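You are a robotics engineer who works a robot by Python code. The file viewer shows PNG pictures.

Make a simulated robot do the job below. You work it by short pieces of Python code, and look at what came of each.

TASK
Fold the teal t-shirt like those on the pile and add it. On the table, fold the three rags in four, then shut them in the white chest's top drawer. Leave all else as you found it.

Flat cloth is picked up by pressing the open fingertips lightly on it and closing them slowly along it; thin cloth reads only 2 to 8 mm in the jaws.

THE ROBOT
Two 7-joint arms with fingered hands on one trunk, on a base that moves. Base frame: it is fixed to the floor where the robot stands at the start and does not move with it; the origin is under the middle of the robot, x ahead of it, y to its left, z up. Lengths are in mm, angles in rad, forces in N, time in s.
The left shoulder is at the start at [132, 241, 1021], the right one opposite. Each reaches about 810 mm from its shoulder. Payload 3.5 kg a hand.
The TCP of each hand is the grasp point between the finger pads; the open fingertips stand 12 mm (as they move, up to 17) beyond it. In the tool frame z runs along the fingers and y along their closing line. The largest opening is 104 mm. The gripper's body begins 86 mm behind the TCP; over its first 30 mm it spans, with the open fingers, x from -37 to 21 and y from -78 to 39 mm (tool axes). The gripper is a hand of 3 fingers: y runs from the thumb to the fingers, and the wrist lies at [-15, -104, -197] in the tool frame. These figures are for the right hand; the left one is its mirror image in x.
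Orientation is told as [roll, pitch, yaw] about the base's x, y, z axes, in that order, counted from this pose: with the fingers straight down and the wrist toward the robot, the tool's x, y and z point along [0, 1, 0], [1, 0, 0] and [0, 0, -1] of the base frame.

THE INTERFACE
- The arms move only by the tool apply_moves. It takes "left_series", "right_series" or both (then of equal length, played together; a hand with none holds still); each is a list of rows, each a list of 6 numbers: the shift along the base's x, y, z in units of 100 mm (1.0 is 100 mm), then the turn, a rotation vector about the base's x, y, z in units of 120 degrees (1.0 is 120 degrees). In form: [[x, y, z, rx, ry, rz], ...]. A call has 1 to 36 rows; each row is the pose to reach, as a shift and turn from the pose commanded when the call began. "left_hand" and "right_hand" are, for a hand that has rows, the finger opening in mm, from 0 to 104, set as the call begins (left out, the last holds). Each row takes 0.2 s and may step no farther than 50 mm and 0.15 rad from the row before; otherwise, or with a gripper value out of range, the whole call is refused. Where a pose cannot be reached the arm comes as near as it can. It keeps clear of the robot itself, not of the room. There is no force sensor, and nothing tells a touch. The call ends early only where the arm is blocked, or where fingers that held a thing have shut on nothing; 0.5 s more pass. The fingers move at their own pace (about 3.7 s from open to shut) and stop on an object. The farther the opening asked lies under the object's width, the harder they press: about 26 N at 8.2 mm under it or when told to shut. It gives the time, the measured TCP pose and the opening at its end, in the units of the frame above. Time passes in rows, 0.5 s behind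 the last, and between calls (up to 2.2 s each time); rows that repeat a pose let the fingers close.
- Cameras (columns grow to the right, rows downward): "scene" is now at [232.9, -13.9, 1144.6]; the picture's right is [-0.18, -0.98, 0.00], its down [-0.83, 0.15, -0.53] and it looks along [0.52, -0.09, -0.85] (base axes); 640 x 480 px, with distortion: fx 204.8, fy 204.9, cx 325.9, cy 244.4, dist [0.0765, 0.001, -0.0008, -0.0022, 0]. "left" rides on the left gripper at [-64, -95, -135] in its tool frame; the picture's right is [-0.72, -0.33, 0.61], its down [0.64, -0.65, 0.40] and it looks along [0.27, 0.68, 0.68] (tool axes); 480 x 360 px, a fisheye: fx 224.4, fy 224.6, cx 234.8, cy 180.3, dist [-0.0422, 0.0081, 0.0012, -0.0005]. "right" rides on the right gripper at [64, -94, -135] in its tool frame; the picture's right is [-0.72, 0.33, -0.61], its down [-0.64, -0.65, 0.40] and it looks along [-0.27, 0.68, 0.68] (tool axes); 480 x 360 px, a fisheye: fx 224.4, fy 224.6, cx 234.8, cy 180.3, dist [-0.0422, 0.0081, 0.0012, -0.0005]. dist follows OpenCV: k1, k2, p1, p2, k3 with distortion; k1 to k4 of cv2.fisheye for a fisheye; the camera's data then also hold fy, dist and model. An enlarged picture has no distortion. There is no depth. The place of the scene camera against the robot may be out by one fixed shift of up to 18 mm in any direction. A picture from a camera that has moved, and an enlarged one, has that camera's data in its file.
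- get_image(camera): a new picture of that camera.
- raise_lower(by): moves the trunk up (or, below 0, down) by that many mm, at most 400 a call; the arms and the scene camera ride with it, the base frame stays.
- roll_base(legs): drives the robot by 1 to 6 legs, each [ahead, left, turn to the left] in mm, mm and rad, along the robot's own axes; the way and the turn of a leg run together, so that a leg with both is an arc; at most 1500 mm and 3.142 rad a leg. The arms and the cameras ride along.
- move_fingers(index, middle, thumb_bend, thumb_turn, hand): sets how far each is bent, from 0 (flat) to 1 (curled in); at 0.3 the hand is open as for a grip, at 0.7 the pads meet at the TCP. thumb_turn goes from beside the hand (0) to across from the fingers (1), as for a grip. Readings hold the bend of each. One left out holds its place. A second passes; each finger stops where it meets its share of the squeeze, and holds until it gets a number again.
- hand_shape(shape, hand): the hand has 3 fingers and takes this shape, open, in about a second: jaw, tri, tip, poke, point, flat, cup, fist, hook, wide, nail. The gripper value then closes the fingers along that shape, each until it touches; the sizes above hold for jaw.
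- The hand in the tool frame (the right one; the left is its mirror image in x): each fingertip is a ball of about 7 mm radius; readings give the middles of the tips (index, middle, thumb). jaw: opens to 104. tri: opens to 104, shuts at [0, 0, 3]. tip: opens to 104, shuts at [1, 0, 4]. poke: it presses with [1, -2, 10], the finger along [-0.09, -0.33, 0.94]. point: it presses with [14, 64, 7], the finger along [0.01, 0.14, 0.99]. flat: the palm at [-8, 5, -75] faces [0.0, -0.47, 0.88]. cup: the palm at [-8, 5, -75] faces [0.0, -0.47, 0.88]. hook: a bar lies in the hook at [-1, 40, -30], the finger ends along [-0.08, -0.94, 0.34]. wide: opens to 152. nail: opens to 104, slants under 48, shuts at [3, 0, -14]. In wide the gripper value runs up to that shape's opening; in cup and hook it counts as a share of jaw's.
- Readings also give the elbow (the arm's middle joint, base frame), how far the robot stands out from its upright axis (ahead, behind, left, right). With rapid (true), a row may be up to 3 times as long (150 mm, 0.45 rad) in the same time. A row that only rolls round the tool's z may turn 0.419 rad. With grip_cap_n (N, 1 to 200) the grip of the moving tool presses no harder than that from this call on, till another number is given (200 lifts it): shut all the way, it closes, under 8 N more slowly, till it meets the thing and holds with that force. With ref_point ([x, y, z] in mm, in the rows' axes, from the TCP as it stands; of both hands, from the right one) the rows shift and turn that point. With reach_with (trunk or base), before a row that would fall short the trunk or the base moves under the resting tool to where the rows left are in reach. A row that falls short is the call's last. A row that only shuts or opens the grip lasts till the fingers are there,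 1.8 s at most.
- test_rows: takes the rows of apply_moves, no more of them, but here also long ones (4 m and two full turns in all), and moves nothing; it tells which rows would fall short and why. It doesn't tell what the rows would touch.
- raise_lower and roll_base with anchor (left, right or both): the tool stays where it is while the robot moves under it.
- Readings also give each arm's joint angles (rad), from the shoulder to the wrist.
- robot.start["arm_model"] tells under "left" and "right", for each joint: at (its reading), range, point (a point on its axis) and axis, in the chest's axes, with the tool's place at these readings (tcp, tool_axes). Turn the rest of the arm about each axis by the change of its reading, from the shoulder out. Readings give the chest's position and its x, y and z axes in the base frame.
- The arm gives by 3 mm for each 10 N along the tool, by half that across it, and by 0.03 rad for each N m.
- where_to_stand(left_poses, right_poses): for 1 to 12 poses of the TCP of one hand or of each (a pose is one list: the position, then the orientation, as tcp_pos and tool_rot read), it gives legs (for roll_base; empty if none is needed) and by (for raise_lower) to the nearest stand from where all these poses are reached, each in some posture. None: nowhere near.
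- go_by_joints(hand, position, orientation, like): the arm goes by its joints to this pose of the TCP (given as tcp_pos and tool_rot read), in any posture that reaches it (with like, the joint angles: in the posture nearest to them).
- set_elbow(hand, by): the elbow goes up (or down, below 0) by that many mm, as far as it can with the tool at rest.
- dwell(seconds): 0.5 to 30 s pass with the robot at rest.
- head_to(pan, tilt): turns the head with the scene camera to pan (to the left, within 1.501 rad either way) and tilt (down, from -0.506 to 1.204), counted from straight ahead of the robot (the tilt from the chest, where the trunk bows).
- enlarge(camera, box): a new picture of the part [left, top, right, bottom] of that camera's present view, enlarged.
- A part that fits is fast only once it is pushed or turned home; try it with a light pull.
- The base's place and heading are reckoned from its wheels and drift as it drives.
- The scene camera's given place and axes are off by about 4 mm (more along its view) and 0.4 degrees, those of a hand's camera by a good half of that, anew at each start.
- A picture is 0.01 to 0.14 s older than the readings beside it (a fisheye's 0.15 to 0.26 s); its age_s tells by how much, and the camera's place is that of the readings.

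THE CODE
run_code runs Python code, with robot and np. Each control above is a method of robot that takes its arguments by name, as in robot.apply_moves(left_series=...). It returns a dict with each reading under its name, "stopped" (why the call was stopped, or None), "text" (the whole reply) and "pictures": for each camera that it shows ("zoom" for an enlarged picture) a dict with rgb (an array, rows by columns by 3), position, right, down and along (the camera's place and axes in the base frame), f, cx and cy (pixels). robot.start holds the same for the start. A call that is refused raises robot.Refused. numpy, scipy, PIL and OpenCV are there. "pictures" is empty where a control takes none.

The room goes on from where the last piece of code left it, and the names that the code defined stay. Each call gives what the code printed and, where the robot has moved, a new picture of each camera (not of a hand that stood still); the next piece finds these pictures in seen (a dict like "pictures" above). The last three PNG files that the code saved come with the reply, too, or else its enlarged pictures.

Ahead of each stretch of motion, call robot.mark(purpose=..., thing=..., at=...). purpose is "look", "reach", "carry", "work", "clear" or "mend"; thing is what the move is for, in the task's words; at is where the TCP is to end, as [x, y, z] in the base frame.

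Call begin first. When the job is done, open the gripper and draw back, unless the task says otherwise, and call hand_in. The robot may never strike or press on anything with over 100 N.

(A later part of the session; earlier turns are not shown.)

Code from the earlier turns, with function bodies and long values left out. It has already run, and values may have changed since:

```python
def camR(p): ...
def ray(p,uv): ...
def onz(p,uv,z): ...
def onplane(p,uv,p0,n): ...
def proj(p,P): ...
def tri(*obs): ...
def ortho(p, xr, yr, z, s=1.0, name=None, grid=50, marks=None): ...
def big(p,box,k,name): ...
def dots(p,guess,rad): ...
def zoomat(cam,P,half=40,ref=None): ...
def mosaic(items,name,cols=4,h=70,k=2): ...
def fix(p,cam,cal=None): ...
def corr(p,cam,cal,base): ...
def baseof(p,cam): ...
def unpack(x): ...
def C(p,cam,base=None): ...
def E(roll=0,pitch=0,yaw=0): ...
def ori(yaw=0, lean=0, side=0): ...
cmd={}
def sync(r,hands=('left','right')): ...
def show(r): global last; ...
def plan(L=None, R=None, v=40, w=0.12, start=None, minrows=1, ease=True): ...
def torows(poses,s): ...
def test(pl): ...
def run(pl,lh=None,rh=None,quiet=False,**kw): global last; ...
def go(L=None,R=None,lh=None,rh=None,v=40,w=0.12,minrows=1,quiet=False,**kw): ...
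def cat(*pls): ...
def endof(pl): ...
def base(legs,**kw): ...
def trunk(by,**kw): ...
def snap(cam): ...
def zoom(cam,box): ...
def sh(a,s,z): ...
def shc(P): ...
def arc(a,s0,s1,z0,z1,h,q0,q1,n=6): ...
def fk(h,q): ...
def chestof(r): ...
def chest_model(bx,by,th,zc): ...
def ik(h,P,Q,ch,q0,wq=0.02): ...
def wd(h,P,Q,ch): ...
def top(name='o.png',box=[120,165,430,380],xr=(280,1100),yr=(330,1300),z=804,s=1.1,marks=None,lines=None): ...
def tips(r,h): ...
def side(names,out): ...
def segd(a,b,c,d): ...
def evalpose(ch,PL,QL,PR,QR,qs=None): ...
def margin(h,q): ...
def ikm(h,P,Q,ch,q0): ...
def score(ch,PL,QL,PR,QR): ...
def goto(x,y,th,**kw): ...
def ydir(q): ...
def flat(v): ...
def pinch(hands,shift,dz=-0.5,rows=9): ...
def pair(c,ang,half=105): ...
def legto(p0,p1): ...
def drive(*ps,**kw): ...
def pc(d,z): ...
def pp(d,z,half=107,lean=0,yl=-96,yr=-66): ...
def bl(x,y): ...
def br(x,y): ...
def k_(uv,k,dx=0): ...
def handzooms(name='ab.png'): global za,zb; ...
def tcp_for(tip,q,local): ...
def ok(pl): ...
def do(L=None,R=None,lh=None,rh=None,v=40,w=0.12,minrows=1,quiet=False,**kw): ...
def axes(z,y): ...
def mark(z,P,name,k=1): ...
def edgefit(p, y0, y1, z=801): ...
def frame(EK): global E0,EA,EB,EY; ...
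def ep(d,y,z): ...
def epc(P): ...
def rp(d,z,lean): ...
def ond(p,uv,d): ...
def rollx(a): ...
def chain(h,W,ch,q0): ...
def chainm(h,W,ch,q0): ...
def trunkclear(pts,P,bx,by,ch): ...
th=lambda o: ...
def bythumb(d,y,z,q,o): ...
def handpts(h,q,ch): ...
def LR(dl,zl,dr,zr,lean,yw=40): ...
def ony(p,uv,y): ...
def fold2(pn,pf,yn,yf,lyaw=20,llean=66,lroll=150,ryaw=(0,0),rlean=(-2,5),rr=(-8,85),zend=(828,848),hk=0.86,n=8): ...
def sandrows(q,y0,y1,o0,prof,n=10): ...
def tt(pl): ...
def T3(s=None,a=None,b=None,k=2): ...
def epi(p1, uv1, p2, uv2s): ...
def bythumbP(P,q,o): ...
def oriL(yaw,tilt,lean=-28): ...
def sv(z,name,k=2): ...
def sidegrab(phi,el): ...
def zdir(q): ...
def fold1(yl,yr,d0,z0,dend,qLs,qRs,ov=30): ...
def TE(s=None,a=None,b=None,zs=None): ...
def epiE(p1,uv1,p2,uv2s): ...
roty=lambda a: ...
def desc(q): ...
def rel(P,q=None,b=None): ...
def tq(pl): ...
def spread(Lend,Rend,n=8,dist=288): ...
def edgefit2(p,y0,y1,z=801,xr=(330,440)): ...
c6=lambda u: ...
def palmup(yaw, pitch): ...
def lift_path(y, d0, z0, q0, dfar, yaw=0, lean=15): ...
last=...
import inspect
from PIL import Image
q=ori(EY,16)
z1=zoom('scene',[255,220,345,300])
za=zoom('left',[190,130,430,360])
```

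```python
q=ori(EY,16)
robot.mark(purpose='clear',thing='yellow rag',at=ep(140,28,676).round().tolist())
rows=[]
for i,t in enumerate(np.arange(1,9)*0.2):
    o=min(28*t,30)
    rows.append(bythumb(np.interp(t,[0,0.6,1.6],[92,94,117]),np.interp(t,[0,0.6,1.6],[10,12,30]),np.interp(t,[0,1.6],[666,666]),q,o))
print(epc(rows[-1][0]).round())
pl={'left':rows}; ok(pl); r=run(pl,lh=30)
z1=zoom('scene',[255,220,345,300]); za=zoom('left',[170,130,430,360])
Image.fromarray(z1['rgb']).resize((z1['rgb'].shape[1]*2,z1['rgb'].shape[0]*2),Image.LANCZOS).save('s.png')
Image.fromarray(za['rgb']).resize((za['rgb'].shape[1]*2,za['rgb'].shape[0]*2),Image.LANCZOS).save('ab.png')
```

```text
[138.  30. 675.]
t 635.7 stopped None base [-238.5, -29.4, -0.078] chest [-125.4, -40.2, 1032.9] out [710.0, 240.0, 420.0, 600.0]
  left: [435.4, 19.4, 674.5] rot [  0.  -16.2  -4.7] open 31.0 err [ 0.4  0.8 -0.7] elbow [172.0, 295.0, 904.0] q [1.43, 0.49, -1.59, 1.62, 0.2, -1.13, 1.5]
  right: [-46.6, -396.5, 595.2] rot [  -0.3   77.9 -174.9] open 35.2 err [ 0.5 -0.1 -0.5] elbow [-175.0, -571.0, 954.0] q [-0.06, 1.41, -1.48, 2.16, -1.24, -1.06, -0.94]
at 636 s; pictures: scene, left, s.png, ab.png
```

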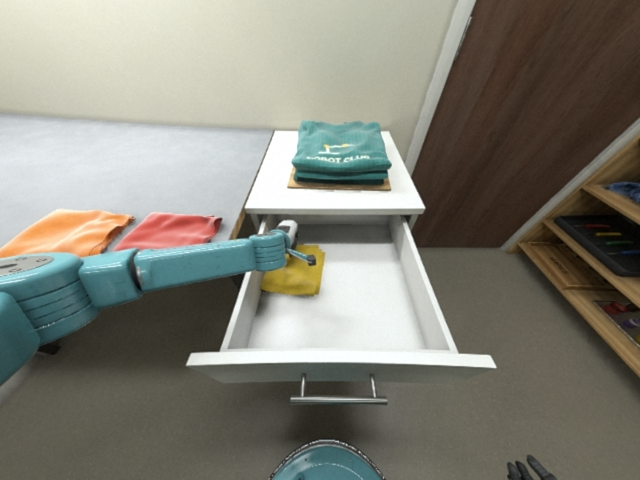

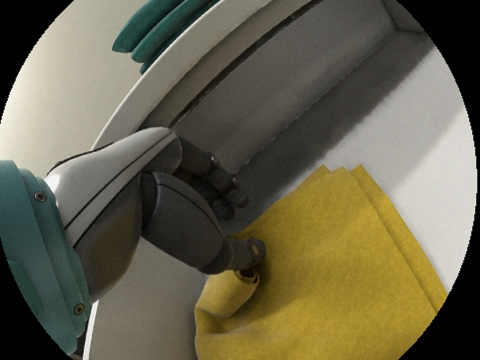

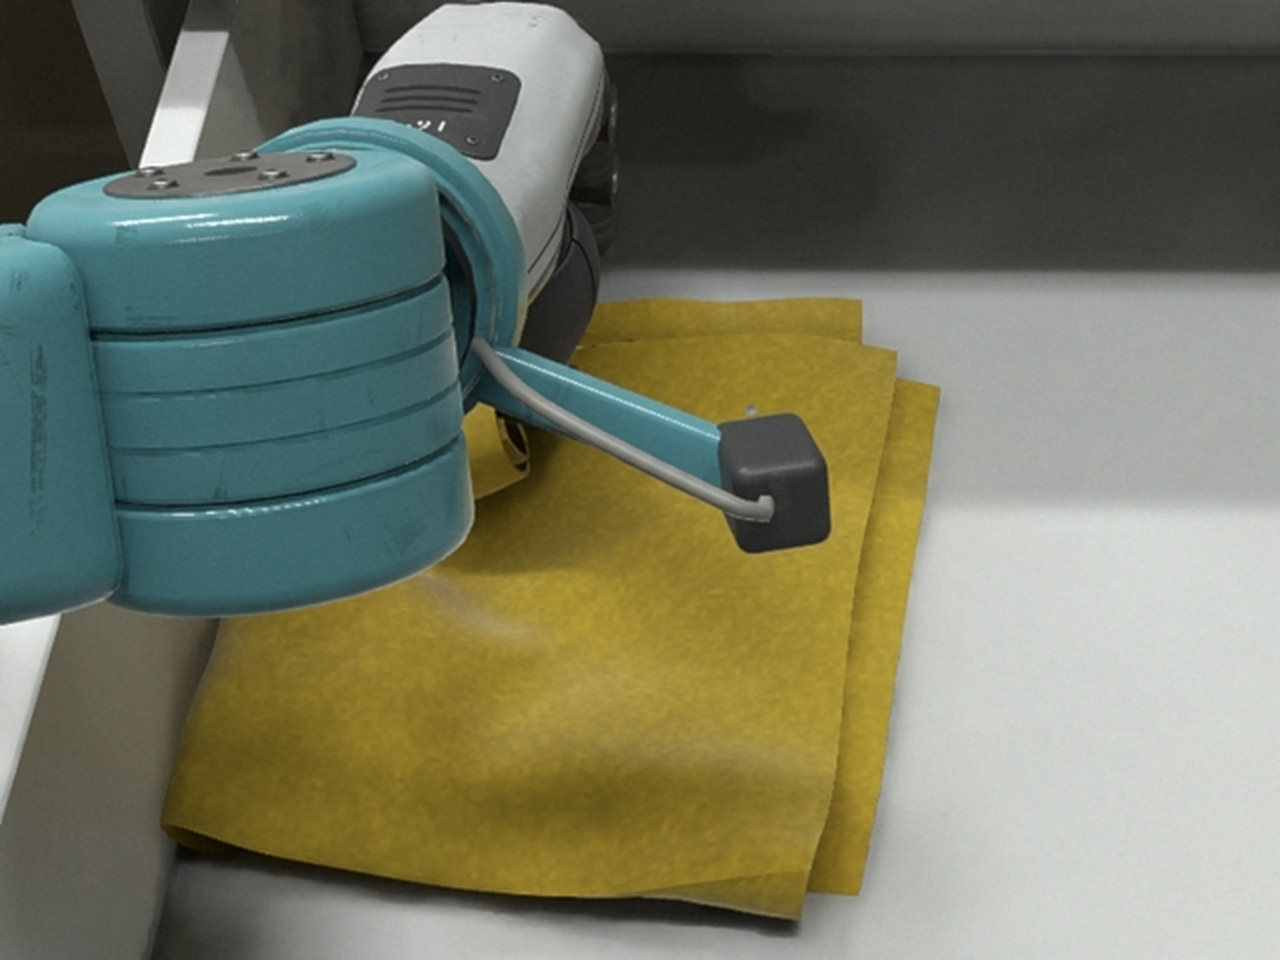

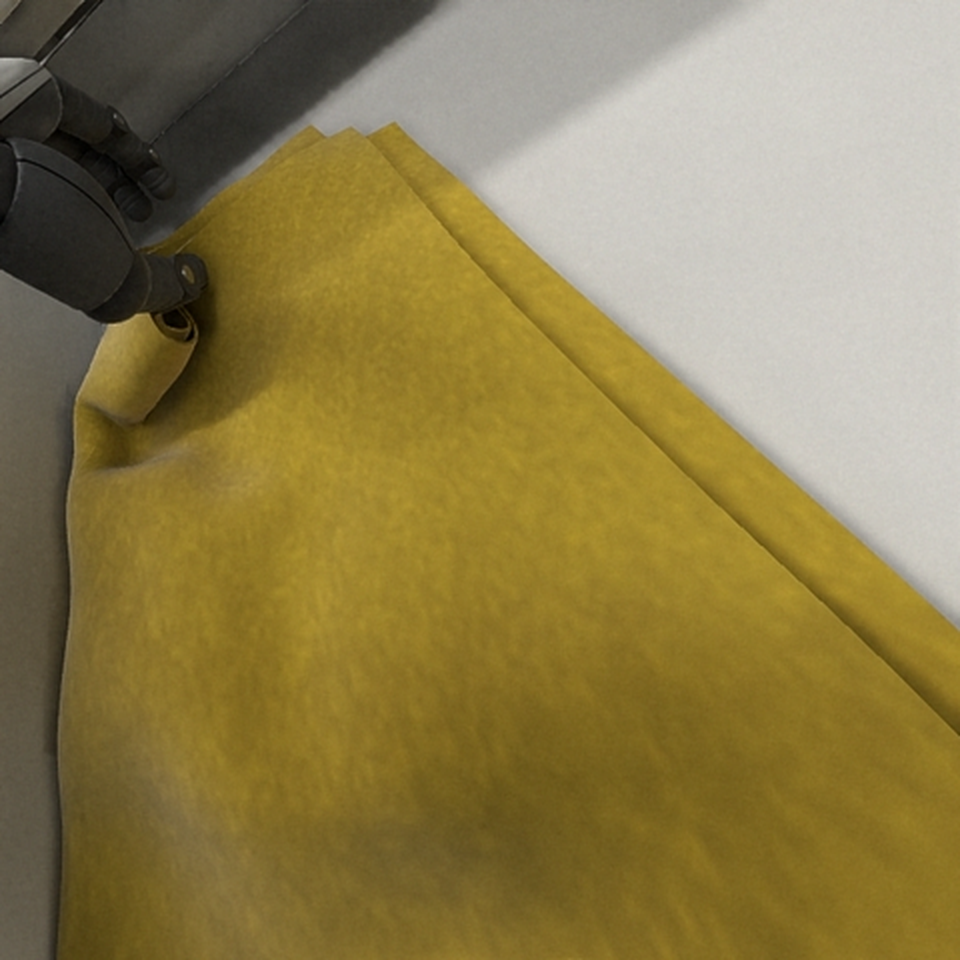

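```python
TE((530,470),(197,340)); TE((500,415),(155,312))
for uv in [(80,400),(140,422),(105,330),(75,470),(60,750)]:
    print(uv,[epc(onz(za,k_(uv,2),z)).round() for z in (660,675)])
for uv in [(862,298),(897,350),(940,387),(800,918),(862,893),(165,825),(600,300)]:
    print(uv,epc(onz(z1,k_(uv,2),652)).round())
print(tips(last,'left'),[epc(t).round() for t in tips(last,'left')])
```

```text
[ 85.5  32.9 673.4] [1.7 1.7]
[ 96.3  40.7 682.8] [0.9 0.9]
(80, 400) [array([100., 107., 660.]), array([ 89.,  89., 675.])]
(140, 422) [array([ 78.,  73., 660.]), array([ 70.,  60., 675.])]
(105, 330) [array([124.,  89., 660.]), array([110.,  74., 675.])]
(75, 470) [array([ 76., 109., 660.]), array([ 68.,  91., 675.])]
(60, 750) [array([ 18., 112., 660.]), array([ 17.,  93., 675.])]
(862, 298) [162. -46. 652.]
(897, 350) [144. -55. 652.]
(940, 387) [131. -67. 652.]
(800, 918) [-21. -36. 652.]
(862, 893) [-15. -50. 652.]
(165, 825) [  2. 110. 652.]
(600, 300) [162.  25. 652.]
[[457.   11.3 677. ]
 [458.1  29.4 677.7]
 [414.5  20.4 665. ]] [array([161.,  24., 677.]), array([160.,  43., 678.]), array([118.,  30., 665.])]
at 636 s; pictures: none, as the robot has not moved
```

```python
q=ori(EY,18)
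robot.mark(purpose='work',thing='yellow rag',at=ep(134,66,671).round().tolist())
W=[(ep(122,12,702),q),(ep(75,2,698),q),(ep(52,14,671),q),(ep(85,40,670),q),(ep(112,60,670),q),(ep(134,66,672),q)]
r=do(L=W,v=[22,25,18,13,12,12],lh=0)
z1=zoom('scene',[245,220,345,300]); za=zoom('left',[150,130,430,360])
Image.fromarray(z1['rgb']).resize((z1['rgb'].shape[1]*2,z1['rgb'].shape[0]*2),Image.LANCZOS).save('s.png')
Image.fromarray(za['rgb']).resize((za['rgb'].shape[1]*2,za['rgb'].shape[0]*2),Image.LANCZOS).save('ab.png')
```

```text
t 639.0 stopped None base [-238.5, -29.4, -0.078] chest [-125.4, -40.2, 1032.8] out [690.0, 240.0, 450.0, 600.0]
  left: [434.1, 56.0, 671.2] rot [ -0.1 -18.   -4.7] open 0.0 err [ 0.5  1.1 -0.8] elbow [160.0, 326.0, 907.0] q [1.42, 0.61, -1.61, 1.68, 0.14, -1.08, 1.54]
  right: [-46.6, -396.4, 595.3] rot [  -0.3   77.9 -174.9] open 35.2 err [ 0.5  0.  -0.4] elbow [-175.0, -571.0, 954.0] q [-0.06, 1.41, -1.48, 2.16, -1.24, -1.06, -0.94]
at 639 s; pictures: scene, left, s.png, ab.png
```

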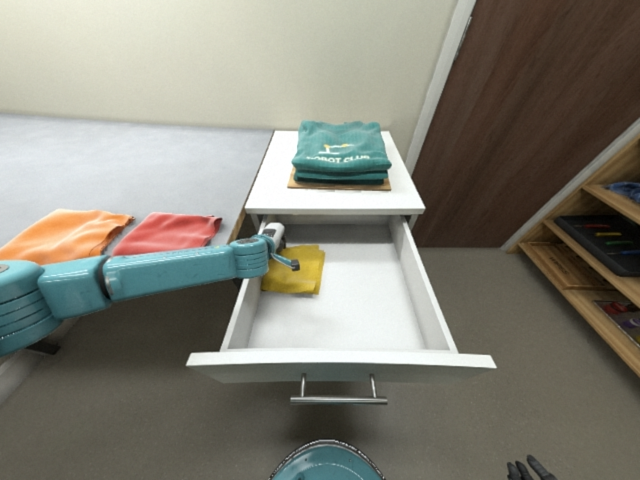

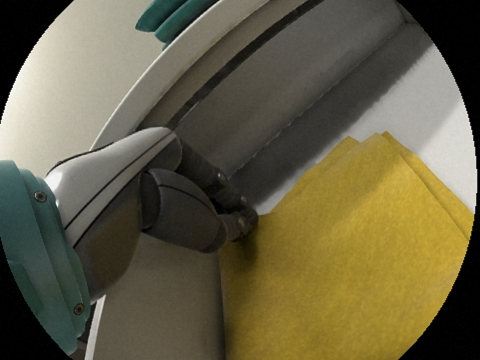

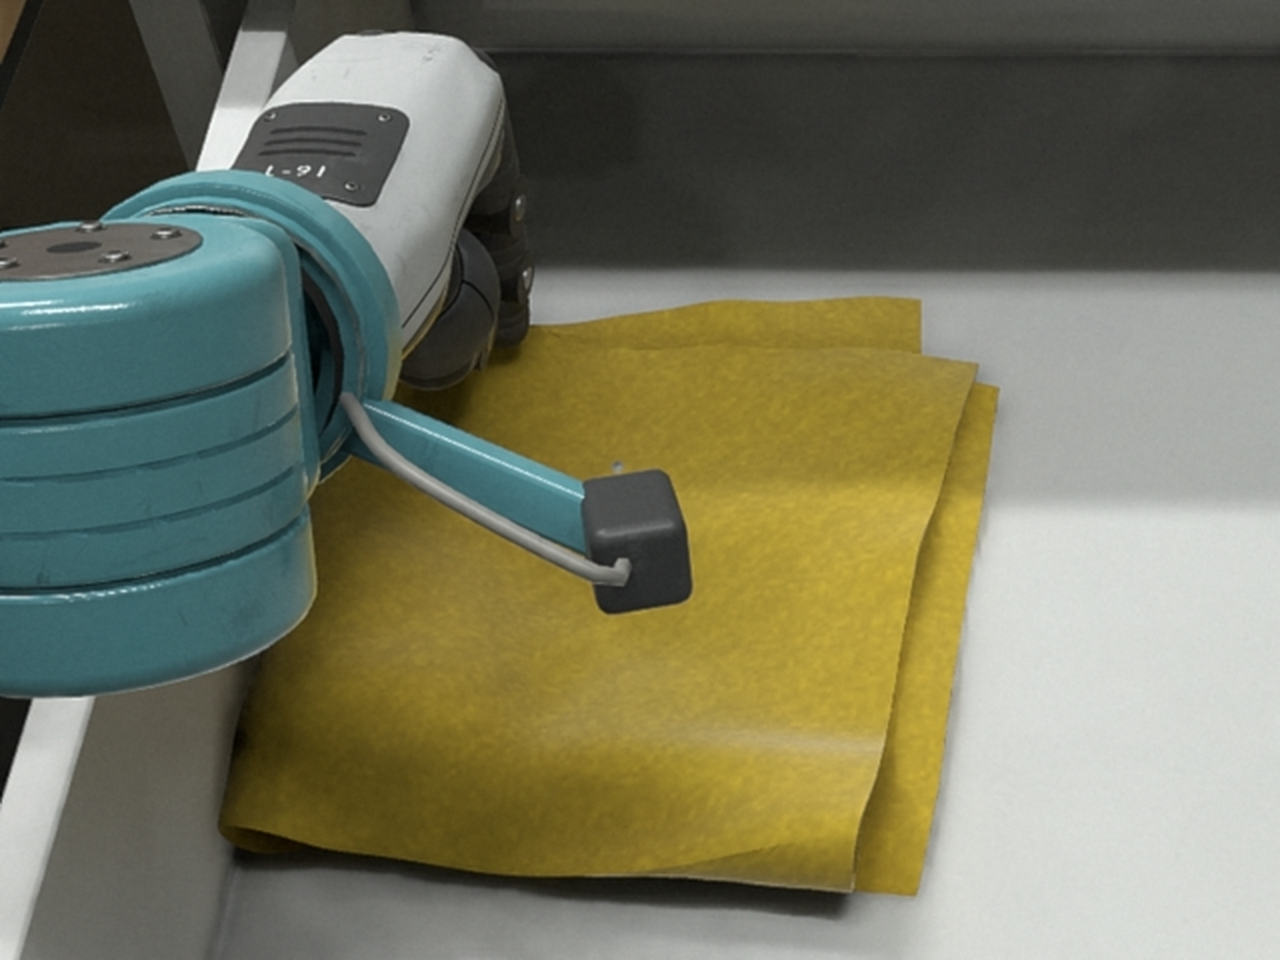

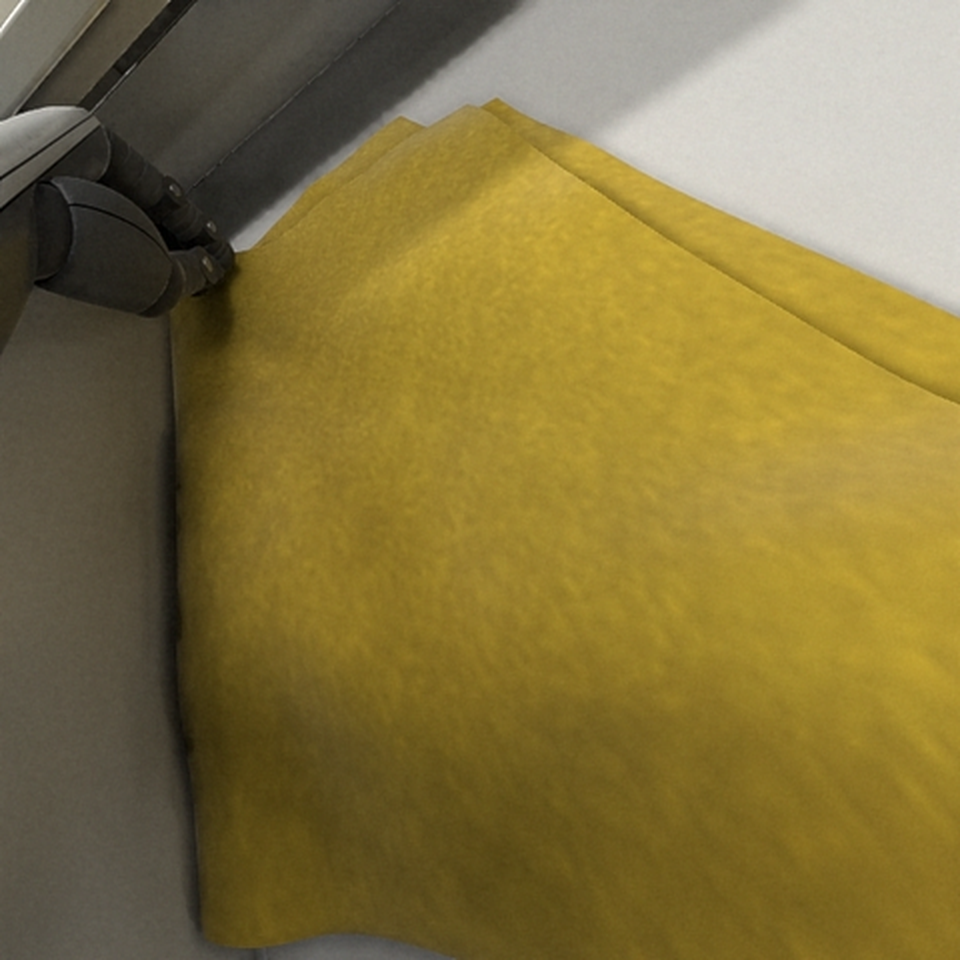

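```python
z1=zoom('scene',[105,195,235,290])
Image.fromarray(z1['rgb']).resize((z1['rgb'].shape[1]*2,z1['rgb'].shape[0]*2),Image.LANCZOS).save('s.png')
q70=ori(EY,70)
pre=bythumb(-75,280,737,q70,90)
print(epc(pre[0]).round())
W=[(ep(100,55,735),ori(EY,20)),(ep(20,110,860),ori(EY,35)),(ep(-60,240,860),ori(EY,58)),pre]
ch=chestof(last)
for qq,m,pts in chainm('left',W+[bythumb(4,280,741,q70,90),bythumb(-20,280,803,q70,0)]+lift_path(280,-15,808,q70,120,0,30),ch,np.array(last['left_joint angles'])):
    print(qq.round(2),round(float(m),2),epc(pts[3]).round(),epc(pts[5]).round())
pl=plan(L=W,v=35); tt(pl)
```

```text
[-60. 280. 788.]
[ 1.5  0.7 -1.6  1.9  0.2 -1.3  1.5] 0.56 [-162.  330.  926.] [-66.  70. 885.]
[ 1.5  1.  -1.5  2.5  0.  -1.5  1.5] -0.04 [-217.  400.  957.] [-175.  124.  961.]
[ 0.7  1.6 -1.4  2.5 -1.2 -1.3  2.2] -0.19 [-386.  469. 1016.] [-276.  269.  854.]
[ 0.6  1.4 -1.5  2.2 -1.5 -1.5  2.4] 0.34 [-373.  461.  962.] [-281.  295.  757.]
[ 0.8  1.3 -1.4  2.  -1.4 -1.3  2.4] 0.48 [-348.  452.  940.] [-202.  295.  761.]
[ 0.7  1.4 -1.4  2.2 -1.4 -1.4  2.4] 0.33 [-366.  462.  968.] [-241.  295.  781.]
[ 0.8  1.6 -1.3  2.4 -1.1 -1.1  2.3] 0.12 [-384.  469. 1019.] [-230.  295.  863.]
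[ 1.   1.7 -1.1  2.4 -0.4 -0.8  1.9] 0.07 [-392.  469. 1043.] [-191.  295.  954.]
[ 1.3  1.5 -1.   2.3  0.4 -0.8  1.3] 0.22 [-355.  466. 1018.] [-134.  295. 1022.]
[ 1.6  1.4 -0.9  2.1  0.9 -1.1  0.9] 0.38 [-312.  457. 1017.] [-104.  295. 1111.]
14 left hand would fall short: row 7, 8, 9, 10, 11, 12, 13, 14 (row 7: joint 4 at its end (1 is at the shoulder); short by 6.0 mm and 0.017 rad; another posture of the arm reaches the last pose; with reach_with the robot looks for a place from which the rows are in reach) left
at 642 s; pictures: scene, s.png
```

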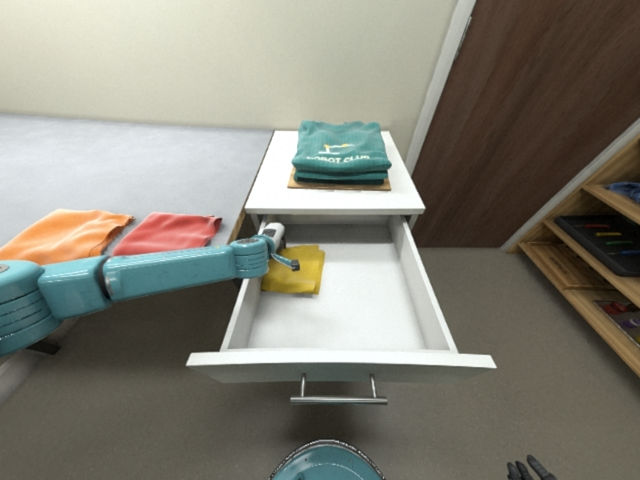

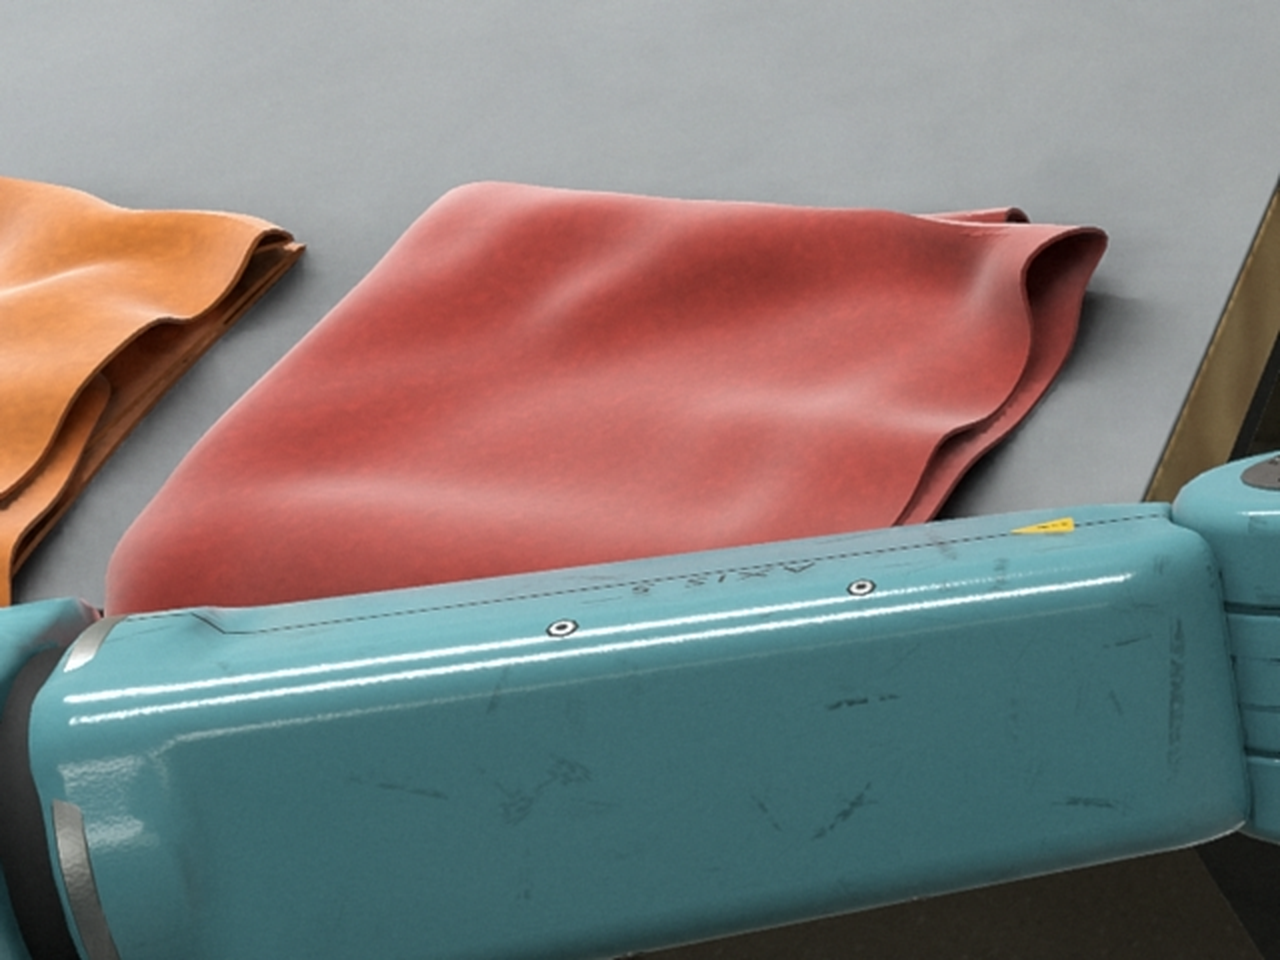

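```python
bx,by,bt=last['robot x, y, heading']
q0=np.array(last['left_joint angles'])
def evalW(W,ch,q0,verbose=False):
    o=chainm('left',W,ch,q0)
    if verbose:
        for qq,m,pts in o: print('  ',qq.round(2).tolist(),round(float(m),2),epc(pts[3]).round(),epc(pts[5]).round())
    return [round(float(x[1]),2) for x in o],[round(float(x[0][1]),2) for x in o],o[-1][0]
for zc in [1070,1100,1140,1180]:
    ch_=chest_model(bx,by,bt,zc)
    for yaw in [0,-15]:
        qq=ori(EY+yaw,70)
        W=[(ep(40,90,840),ori(EY,30)),(ep(-40,230,850),ori(EY+yaw,55)),bythumb(-60,280,737,qq,90),bythumb(-20,280,803,qq,0)]+lift_path(280,-15,808,qq,120,yaw,40)
        print(zc,yaw,evalW(W,ch_,q0)[:2])
    for yaw in [0,-10]:
        W=[(ep(-43,-180,806),ori(EY+yaw,16)),(ep(103,-180,672),ori(EY+yaw,16)),(ep(138,-160,675),ori(EY+yaw,16))]
        print('   lay',yaw,evalW(W,ch_,q0)[:2],[round(wd('left',p,q,ch_)) for p,q in W])
```

```text
1070 0 ([0.23, 0.07, 0.5, 0.49, 0.28, 0.2, 0.29, 0.34], [0.85, 1.43, 1.29, 1.31, 1.47, 1.54, 1.47, 1.42])
1070 -15 ([0.23, 0.19, 0.26, 0.24, 0.29, 0.35, 0.43, 0.48], [0.85, 1.58, 1.34, 1.37, 1.55, 1.62, 1.53, 1.49])
   lay 0 ([0.25, 0.18, 0.19], [-0.14, -0.22, -0.22]) [410, 546, 557]
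   lay -10 ([0.35, 0.28, 0.29], [-0.04, -0.12, -0.12]) [392, 533, 546]
1100 0 ([0.32, 0.19, 0.5, 0.53, 0.4, 0.29, 0.36, 0.38], [0.83, 1.35, 1.2, 1.22, 1.38, 1.46, 1.41, 1.39])
1100 -15 ([0.32, 0.3, 0.22, 0.2, 0.26, 0.43, 0.51, 0.52], [0.83, 1.48, 1.23, 1.26, 1.46, 1.52, 1.43, 1.42])
   lay 0 ([0.25, 0.09, 0.05], [-0.1, -0.31, -0.36]) [425, 567, 579]
   lay -10 ([0.37, 0.21, 0.18], [-0.03, -0.19, -0.22]) [407, 555, 568]
1140 0 ([0.46, 0.36, 0.43, 0.46, 0.57, 0.44, 0.48, 0.47], [0.78, 1.24, 1.07, 1.1, 1.25, 1.34, 1.3, 1.31])
1140 -15 ([0.46, 0.46, 0.15, 0.14, 0.22, 0.36, 0.63, 0.61], [0.78, 1.35, 1.09, 1.12, 1.32, 1.4, 1.36, 1.37])
   lay 0 ([0.3, -0.15, -0.23], [-0.1, -0.4, -0.4]) [448, 598, 609]
   lay -10 ([0.41, -0.04, -0.15], [0.0, -0.4, -0.4]) [431, 587, 599]
1180 0 ([0.61, 0.53, 0.33, 0.37, 0.54, 0.59, 0.62, 0.56], [0.73, 1.13, 0.94, 0.96, 1.13, 1.23, 1.21, 1.25])
1180 -15 ([0.61, 0.44, 0.06, 0.05, 0.15, 0.28, 0.58, 0.7], [0.73, 1.24, 0.95, 0.99, 1.19, 1.3, 1.27, 1.32])
   lay 0 ([0.31, -0.41, -0.52], [-0.09, -0.4, -0.39]) [472, 628, 640]
   lay -10 ([0.4, -0.33, -0.46], [-0.0, -0.4, -0.36]) [457, 618, 631]
at 642 s; pictures: none, as the robot has not moved
```

```python
robot.mark(purpose='clear',thing='yellow rag',at=ep(70,55,830).round().tolist())
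r=do(L=[(ep(120,62,700),ori(EY,20)),(ep(70,55,725),ori(EY,26))],v=28,quiet=True)
r=trunk(107)
print(epc(cmd['left'][0]).round(),epc(cmd['right'][0]).round())
z1=zoom('scene',[120,230,250,330])
Image.fromarray(z1['rgb']).resize((z1['rgb'].shape[1]*2,z1['rgb'].shape[0]*2),Image.LANCZOS).save('s.png')
```

```text
t 645.8 stopped None base [-238.4, -29.4, -0.078] chest [-167.9, -36.7, 1140.2] out [630.0, 240.0, 420.0, 600.0]
  left: [369.4, 49.3, 830.0] rot [ -0.2 -26.   -4.7] open 0.0 err [0. 0. 0.] elbow [28.0, 298.0, 896.0] q [0.67, 0.44, -0.8, 1.9, -0.19, -1.18, 0.95]
  right: [-46.4, -396.6, 701.2] rot [  -0.3   77.9 -174.9] open 35.2 err [0. 0. 0.] elbow [-216.0, -569.0, 1066.0] q [-0.29, 1.41, -1.21, 2.18, -1.11, -0.93, -1.02]
[ 70.  55. 830.] [-308. -423.  701.]
at 646 s; pictures: scene, right, left, s.png
```

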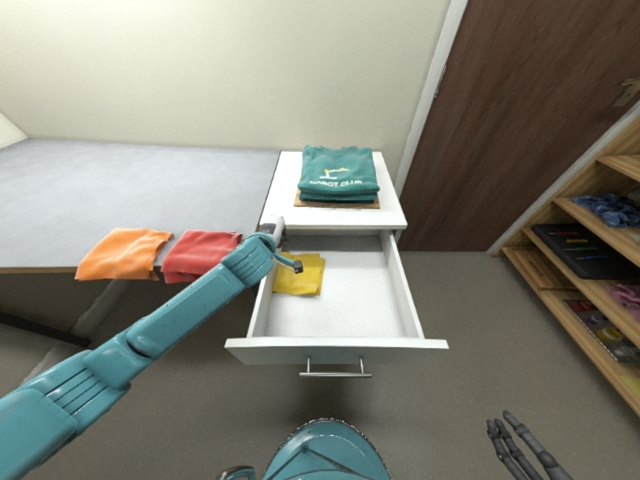

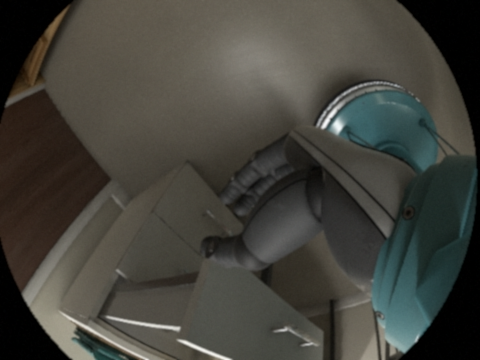

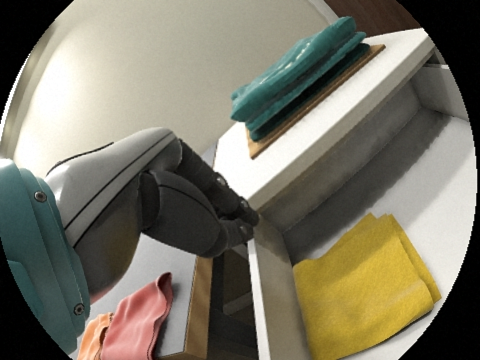

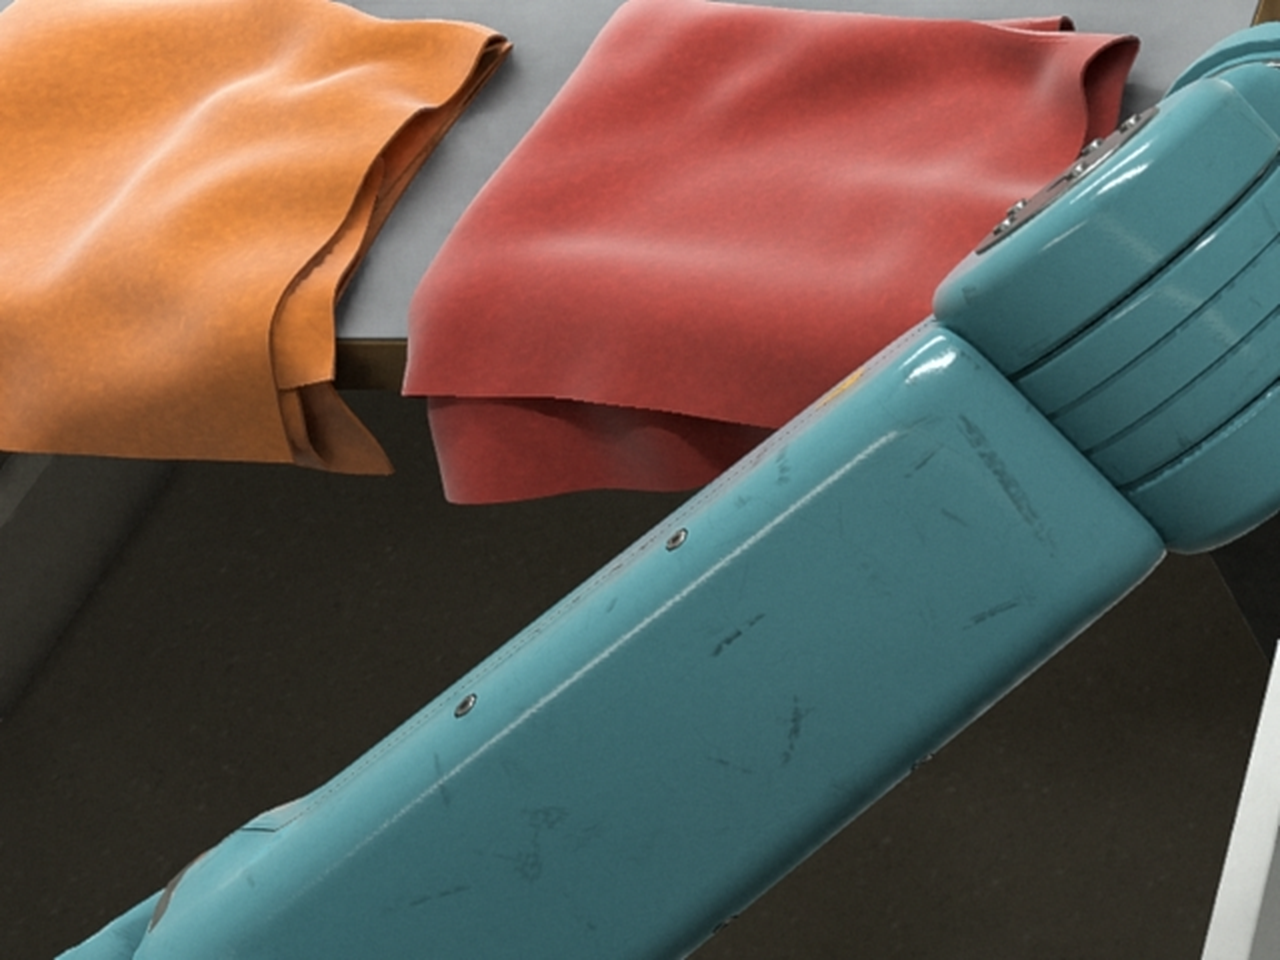

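```python
q70=ori(EY,70)
pre=bythumb(-72,283,739,q70,90)
robot.mark(purpose='reach',thing='red rag',at=pre[0].round().tolist())
W=[(ep(-10,140,868),ori(EY,42)),(ep(-62,262,850),ori(EY,62)),pre]
print(evalW(W,chestof(last),np.array(last['left_joint angles']),True)[:2])
r=do(L=W,v=[38,36,24],lh=90)
def views(sbox,abox):
    global z1,za
    z1=zoom('scene',sbox); za=zoom('left',abox)
    Image.fromarray(z1['rgb']).resize((z1['rgb'].shape[1]*2,z1['rgb'].shape[0]*2),Image.LANCZOS).save('s.png')
    Image.fromarray(za['rgb']).resize((za['rgb'].shape[1]*2,za['rgb'].shape[0]*2),Image.LANCZOS).save('ab.png')
views([145,220,265,310],[150,100,390,340])
```

```text
[0.29, 0.81, -0.68, 2.3, -0.55, -1.02, 1.24] 0.22 [-394.  372.  919.] [-220.  155.  945.]
   [-0.2, 1.12, -0.51, 2.08, -1.5, -0.97, 2.28] 0.43 [-470.  432.  993.] [-285.  277.  850.]
   [0.01, 0.98, -0.75, 1.68, -1.81, -1.14, 2.6] 0.4 [-451.  405.  951.] [-278.  298.  759.]
([0.22, 0.43, 0.4], [0.81, 1.12, 0.98])
t 648.3 stopped None base [-238.5, -29.4, -0.078] chest [-168.5, -36.7, 1140.4] out [500.0, 240.0, 540.0, 600.0]
  left: [261.2, 287.1, 791.1] rot [ -0.2 -70.2  -4.3] open 92.2 err [-0.1  0.4  1.3] elbow [-151.0, 425.0, 933.0] q [-0.12, 0.87, -0.51, 1.68, -1.95, -1.0, 2.65]
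  right: [-46.6, -396.6, 701.9] rot [  -0.3   77.9 -174.9] open 35.2 err [-0.2  0.   0.7] elbow [-216.0, -569.0, 1067.0] q [-0.29, 1.42, -1.21, 2.18, -1.11, -0.93, -1.02]
at 648 s; pictures: scene, left, s.png, ab.png
```

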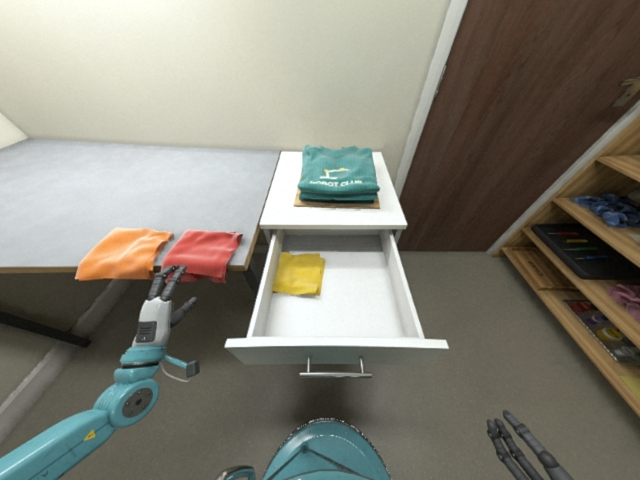

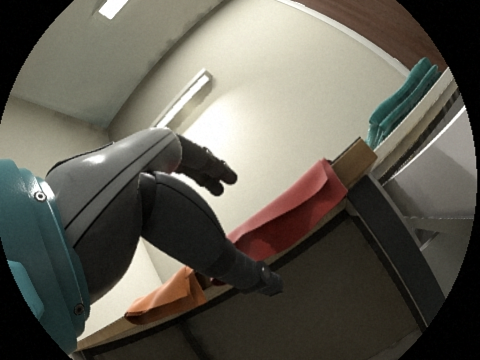

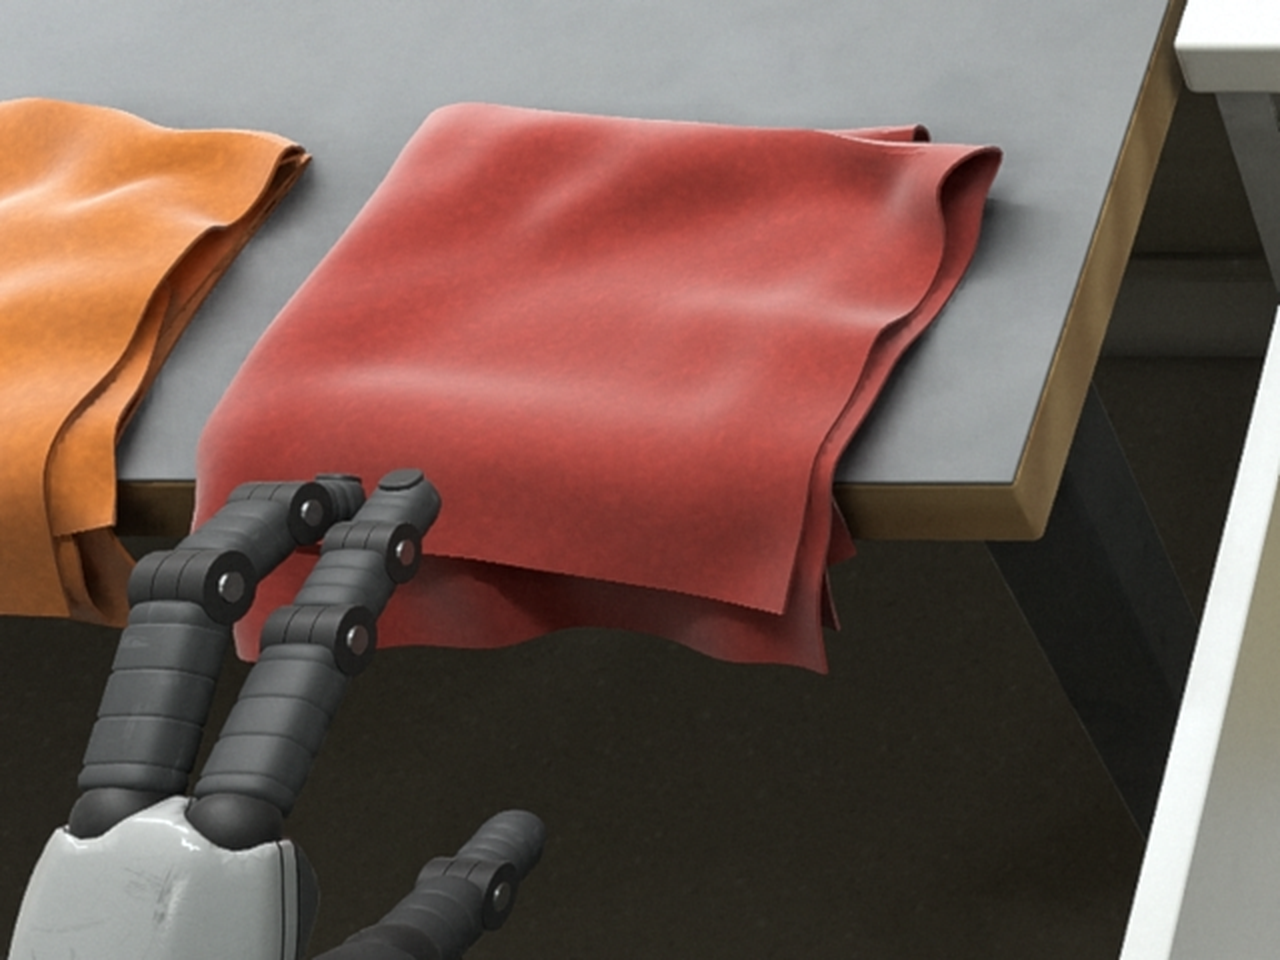

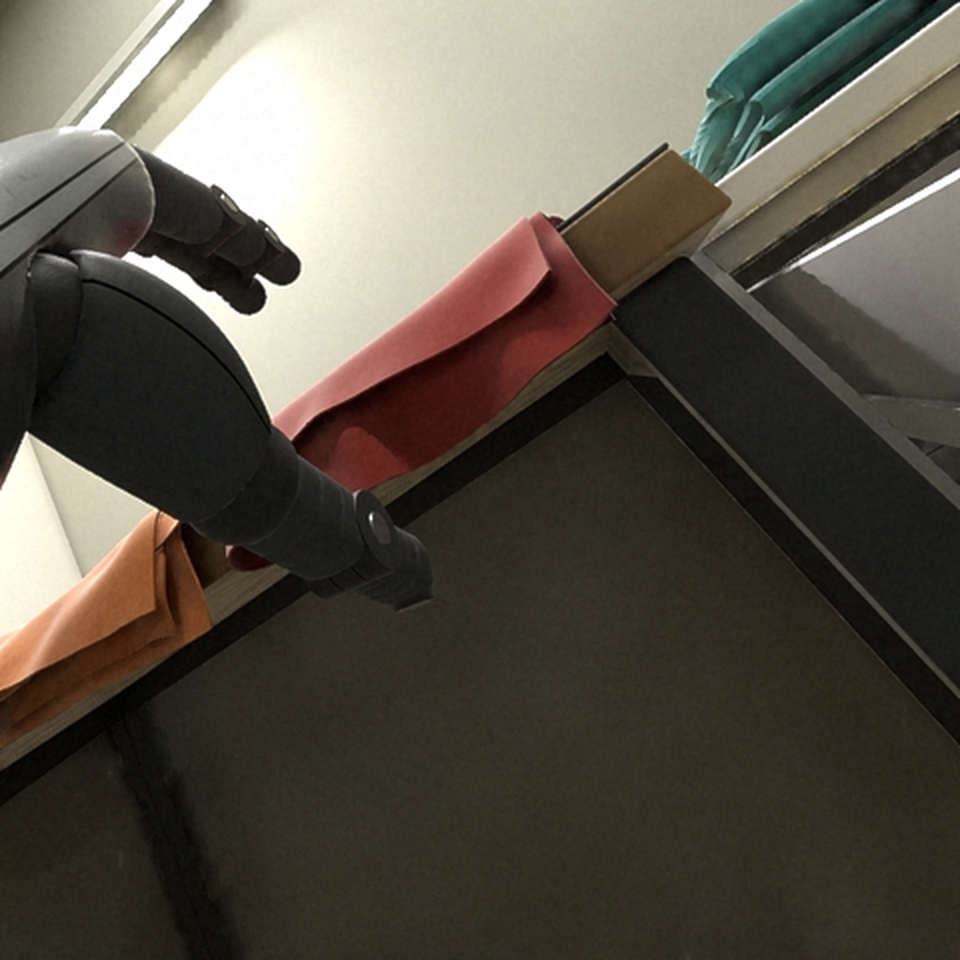

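```python
TE((1014,484),(669,147)); TE((1038,540),(731,203)); TE((783,613),(551,274)); TE((828,673),(617,304)); TE((840,630),(614,320)); TE((250,661),(232,560))
for uv in [(855,555),(833,497)]:
    print(uv,[epc(onz(z1,k_(uv,2),z)).round() for z in (775,785,795)])
top=[(551,274),(510,310),(450,350),(380,385),(320,415),(295,440)]
for uv in [(700,598),(600,580),(500,561),(430,553)]: epiE(z1,uv,za,top)
inn=[(614,320),(570,352),(520,388),(470,430),(410,468),(360,490)]
for uv in [(740,662),(660,642),(590,628),(500,645),(400,646)]: epiE(z1,uv,za,inn)
print([epc(t).round() for t in tips(last,'left')])
```

```text
[  2.6 158.1 795.7] [1.1 1.1]
[  2.3 159.  770.2] [1.3 1.3]
[-27.3 213.8 781.1] [1.3 1.3]
[-34.2 206.7 762.8] [1.3 1.3]
[-19.7 209.  760.7] [1.1 1.1]
[-32.8 356.8 767.6] [0.5 0.5]
(855, 555) [array([ -5., 206., 775.]), array([-12., 200., 785.]), array([-18., 194., 795.])]
(833, 497) [array([ 14., 217., 775.]), array([  7., 212., 785.]), array([ -0., 206., 795.])]
(700, 598) [-22.2 238.5 780.7] [0. 0.]
(600, 580) [-19.  264.3 784.2] [0.1 0.1]
(500, 561) [-16.3 289.  789.1] [0.1 0.1]
(430, 553) [-16.  305.6 792.2] [0. 0.]
(740, 662) [-28.3 234.5 759.3] [0. 0.]
(660, 642) [-21.6 258.4 758.3] [0.1 0.1]
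(590, 628) [-17.6 278.5 758.9] [0. 0.]
(500, 645) [-24.4 298.7 761.3] [0. 0.]
(400, 646) [-26.2 311.9 765.8] [8.5 8.5]
[array([-35., 277., 838.]), array([-35., 295., 839.]), array([-72., 283., 740.])]
at 648 s; pictures: none, as the robot has not moved
```

```python
for uv in [(610,352),(500,425),(400,497),(200,655)]:
    print('underside/rail',uv,epc(onz(za,k_(uv,2),775)).round())
for uv in [(731,203),(690,255),(640,290),(300,545),(215,620)]:
    print('front lower edge',uv,epc(ond(za,k_(uv,2),0)).round() )
for uv in [(669,147),(565,228)]:
    print('front upper edge',uv,epc(ond(za,k_(uv,2),0)).round() )
for uv in [(1014,484),(860,483),(150,481)]:
    print('scene edge',uv,epc(onz(z1,k_(uv,2),801)).round(1))
for t in tips(last,'left'): print((proj(z1,t[None])[0]*2).round(),(proj(za,t[None])[0]*2).round())
```

```text
underside/rail (610, 352) [858. 189. 775.]
underside/rail (500, 425) [718. 380. 775.]
underside/rail (400, 497) [851. 628. 775.]
underside/rail (200, 655) [-6207. -5211.   775.]
front lower edge (731, 203) [  0. 159. 769.]
front lower edge (690, 255) [  0. 177. 764.]
front lower edge (640, 290) [ -0. 195. 764.]
front lower edge (300, 545) [  0. 349. 760.]
front lower edge (215, 620) [  0. 401. 756.]
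front upper edge (669, 147) [ -0. 158. 795.]
front upper edge (565, 228) [  0. 198. 795.]
scene edge (1014, 484) [ -0.6 156.7 801. ]
scene edge (860, 483) [ -0.3 196.7 801. ]
scene edge (150, 481) [  0.4 381.  801. ]
[416. 512.] [286. 263.]
[342. 508.] [252. 292.]
[522. 847.] [404. 562.]
at 648 s; pictures: none, as the robot has not moved
```

```python
def sandrows2(q,y,o0,omin,prof,n):
    out=[]; T,D,Z=np.array(prof).T
    for t in np.arange(1,n+1)*0.2:
        out.append(bythumb(np.interp(t,T,D),y,np.interp(t,T,Z),q,max(omin,o0-28*t)))
    return out
profR=[(0,16,735),(0.3,14,741),(0.7,4,751),(1.1,-7,762),(1.4,-11.5,773),(1.8,-11.5,789),(2.2,-11.5,801)]
pin=bythumb(16,280,735,q70,90)
robot.mark(purpose='reach',thing='red rag',at=ep(-8,280,812).round().tolist())
r=do(L=[bythumb(-35,281,734,q70,90),pin],v=25,quiet=True)
pl={'left':sandrows2(q70,280,90,32,profR,11)}; ok(pl); r=run(pl,lh=32)
print([epc(t).round() for t in tips(last,'left')])
views([145,220,265,310],[170,120,350,300])
```

```text
t 652.1 stopped None base [-238.5, -29.4, -0.078] chest [-168.5, -36.7, 1140.4] out [540.0, 240.0, 540.0, 600.0]
  left: [311.0, 279.7, 825.5] rot [  0.  -70.   -4.4] open 30.4 err [-0.4  0.1  0.9] elbow [-126.0, 423.0, 930.0] q [-0.01, 0.87, -0.48, 1.72, -1.85, -0.86, 2.56]
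  right: [-46.7, -396.6, 701.8] rot [  -0.3   78.  -174.9] open 35.2 err [-0.3  0.   0.6] elbow [-216.0, -569.0, 1067.0] q [-0.29, 1.41, -1.21, 2.18, -1.12, -0.93, -1.02]
[array([  5., 274., 845.]), array([  5., 291., 846.]), array([-11., 280., 802.])]
at 652 s; pictures: scene, left, s.png, ab.png
```

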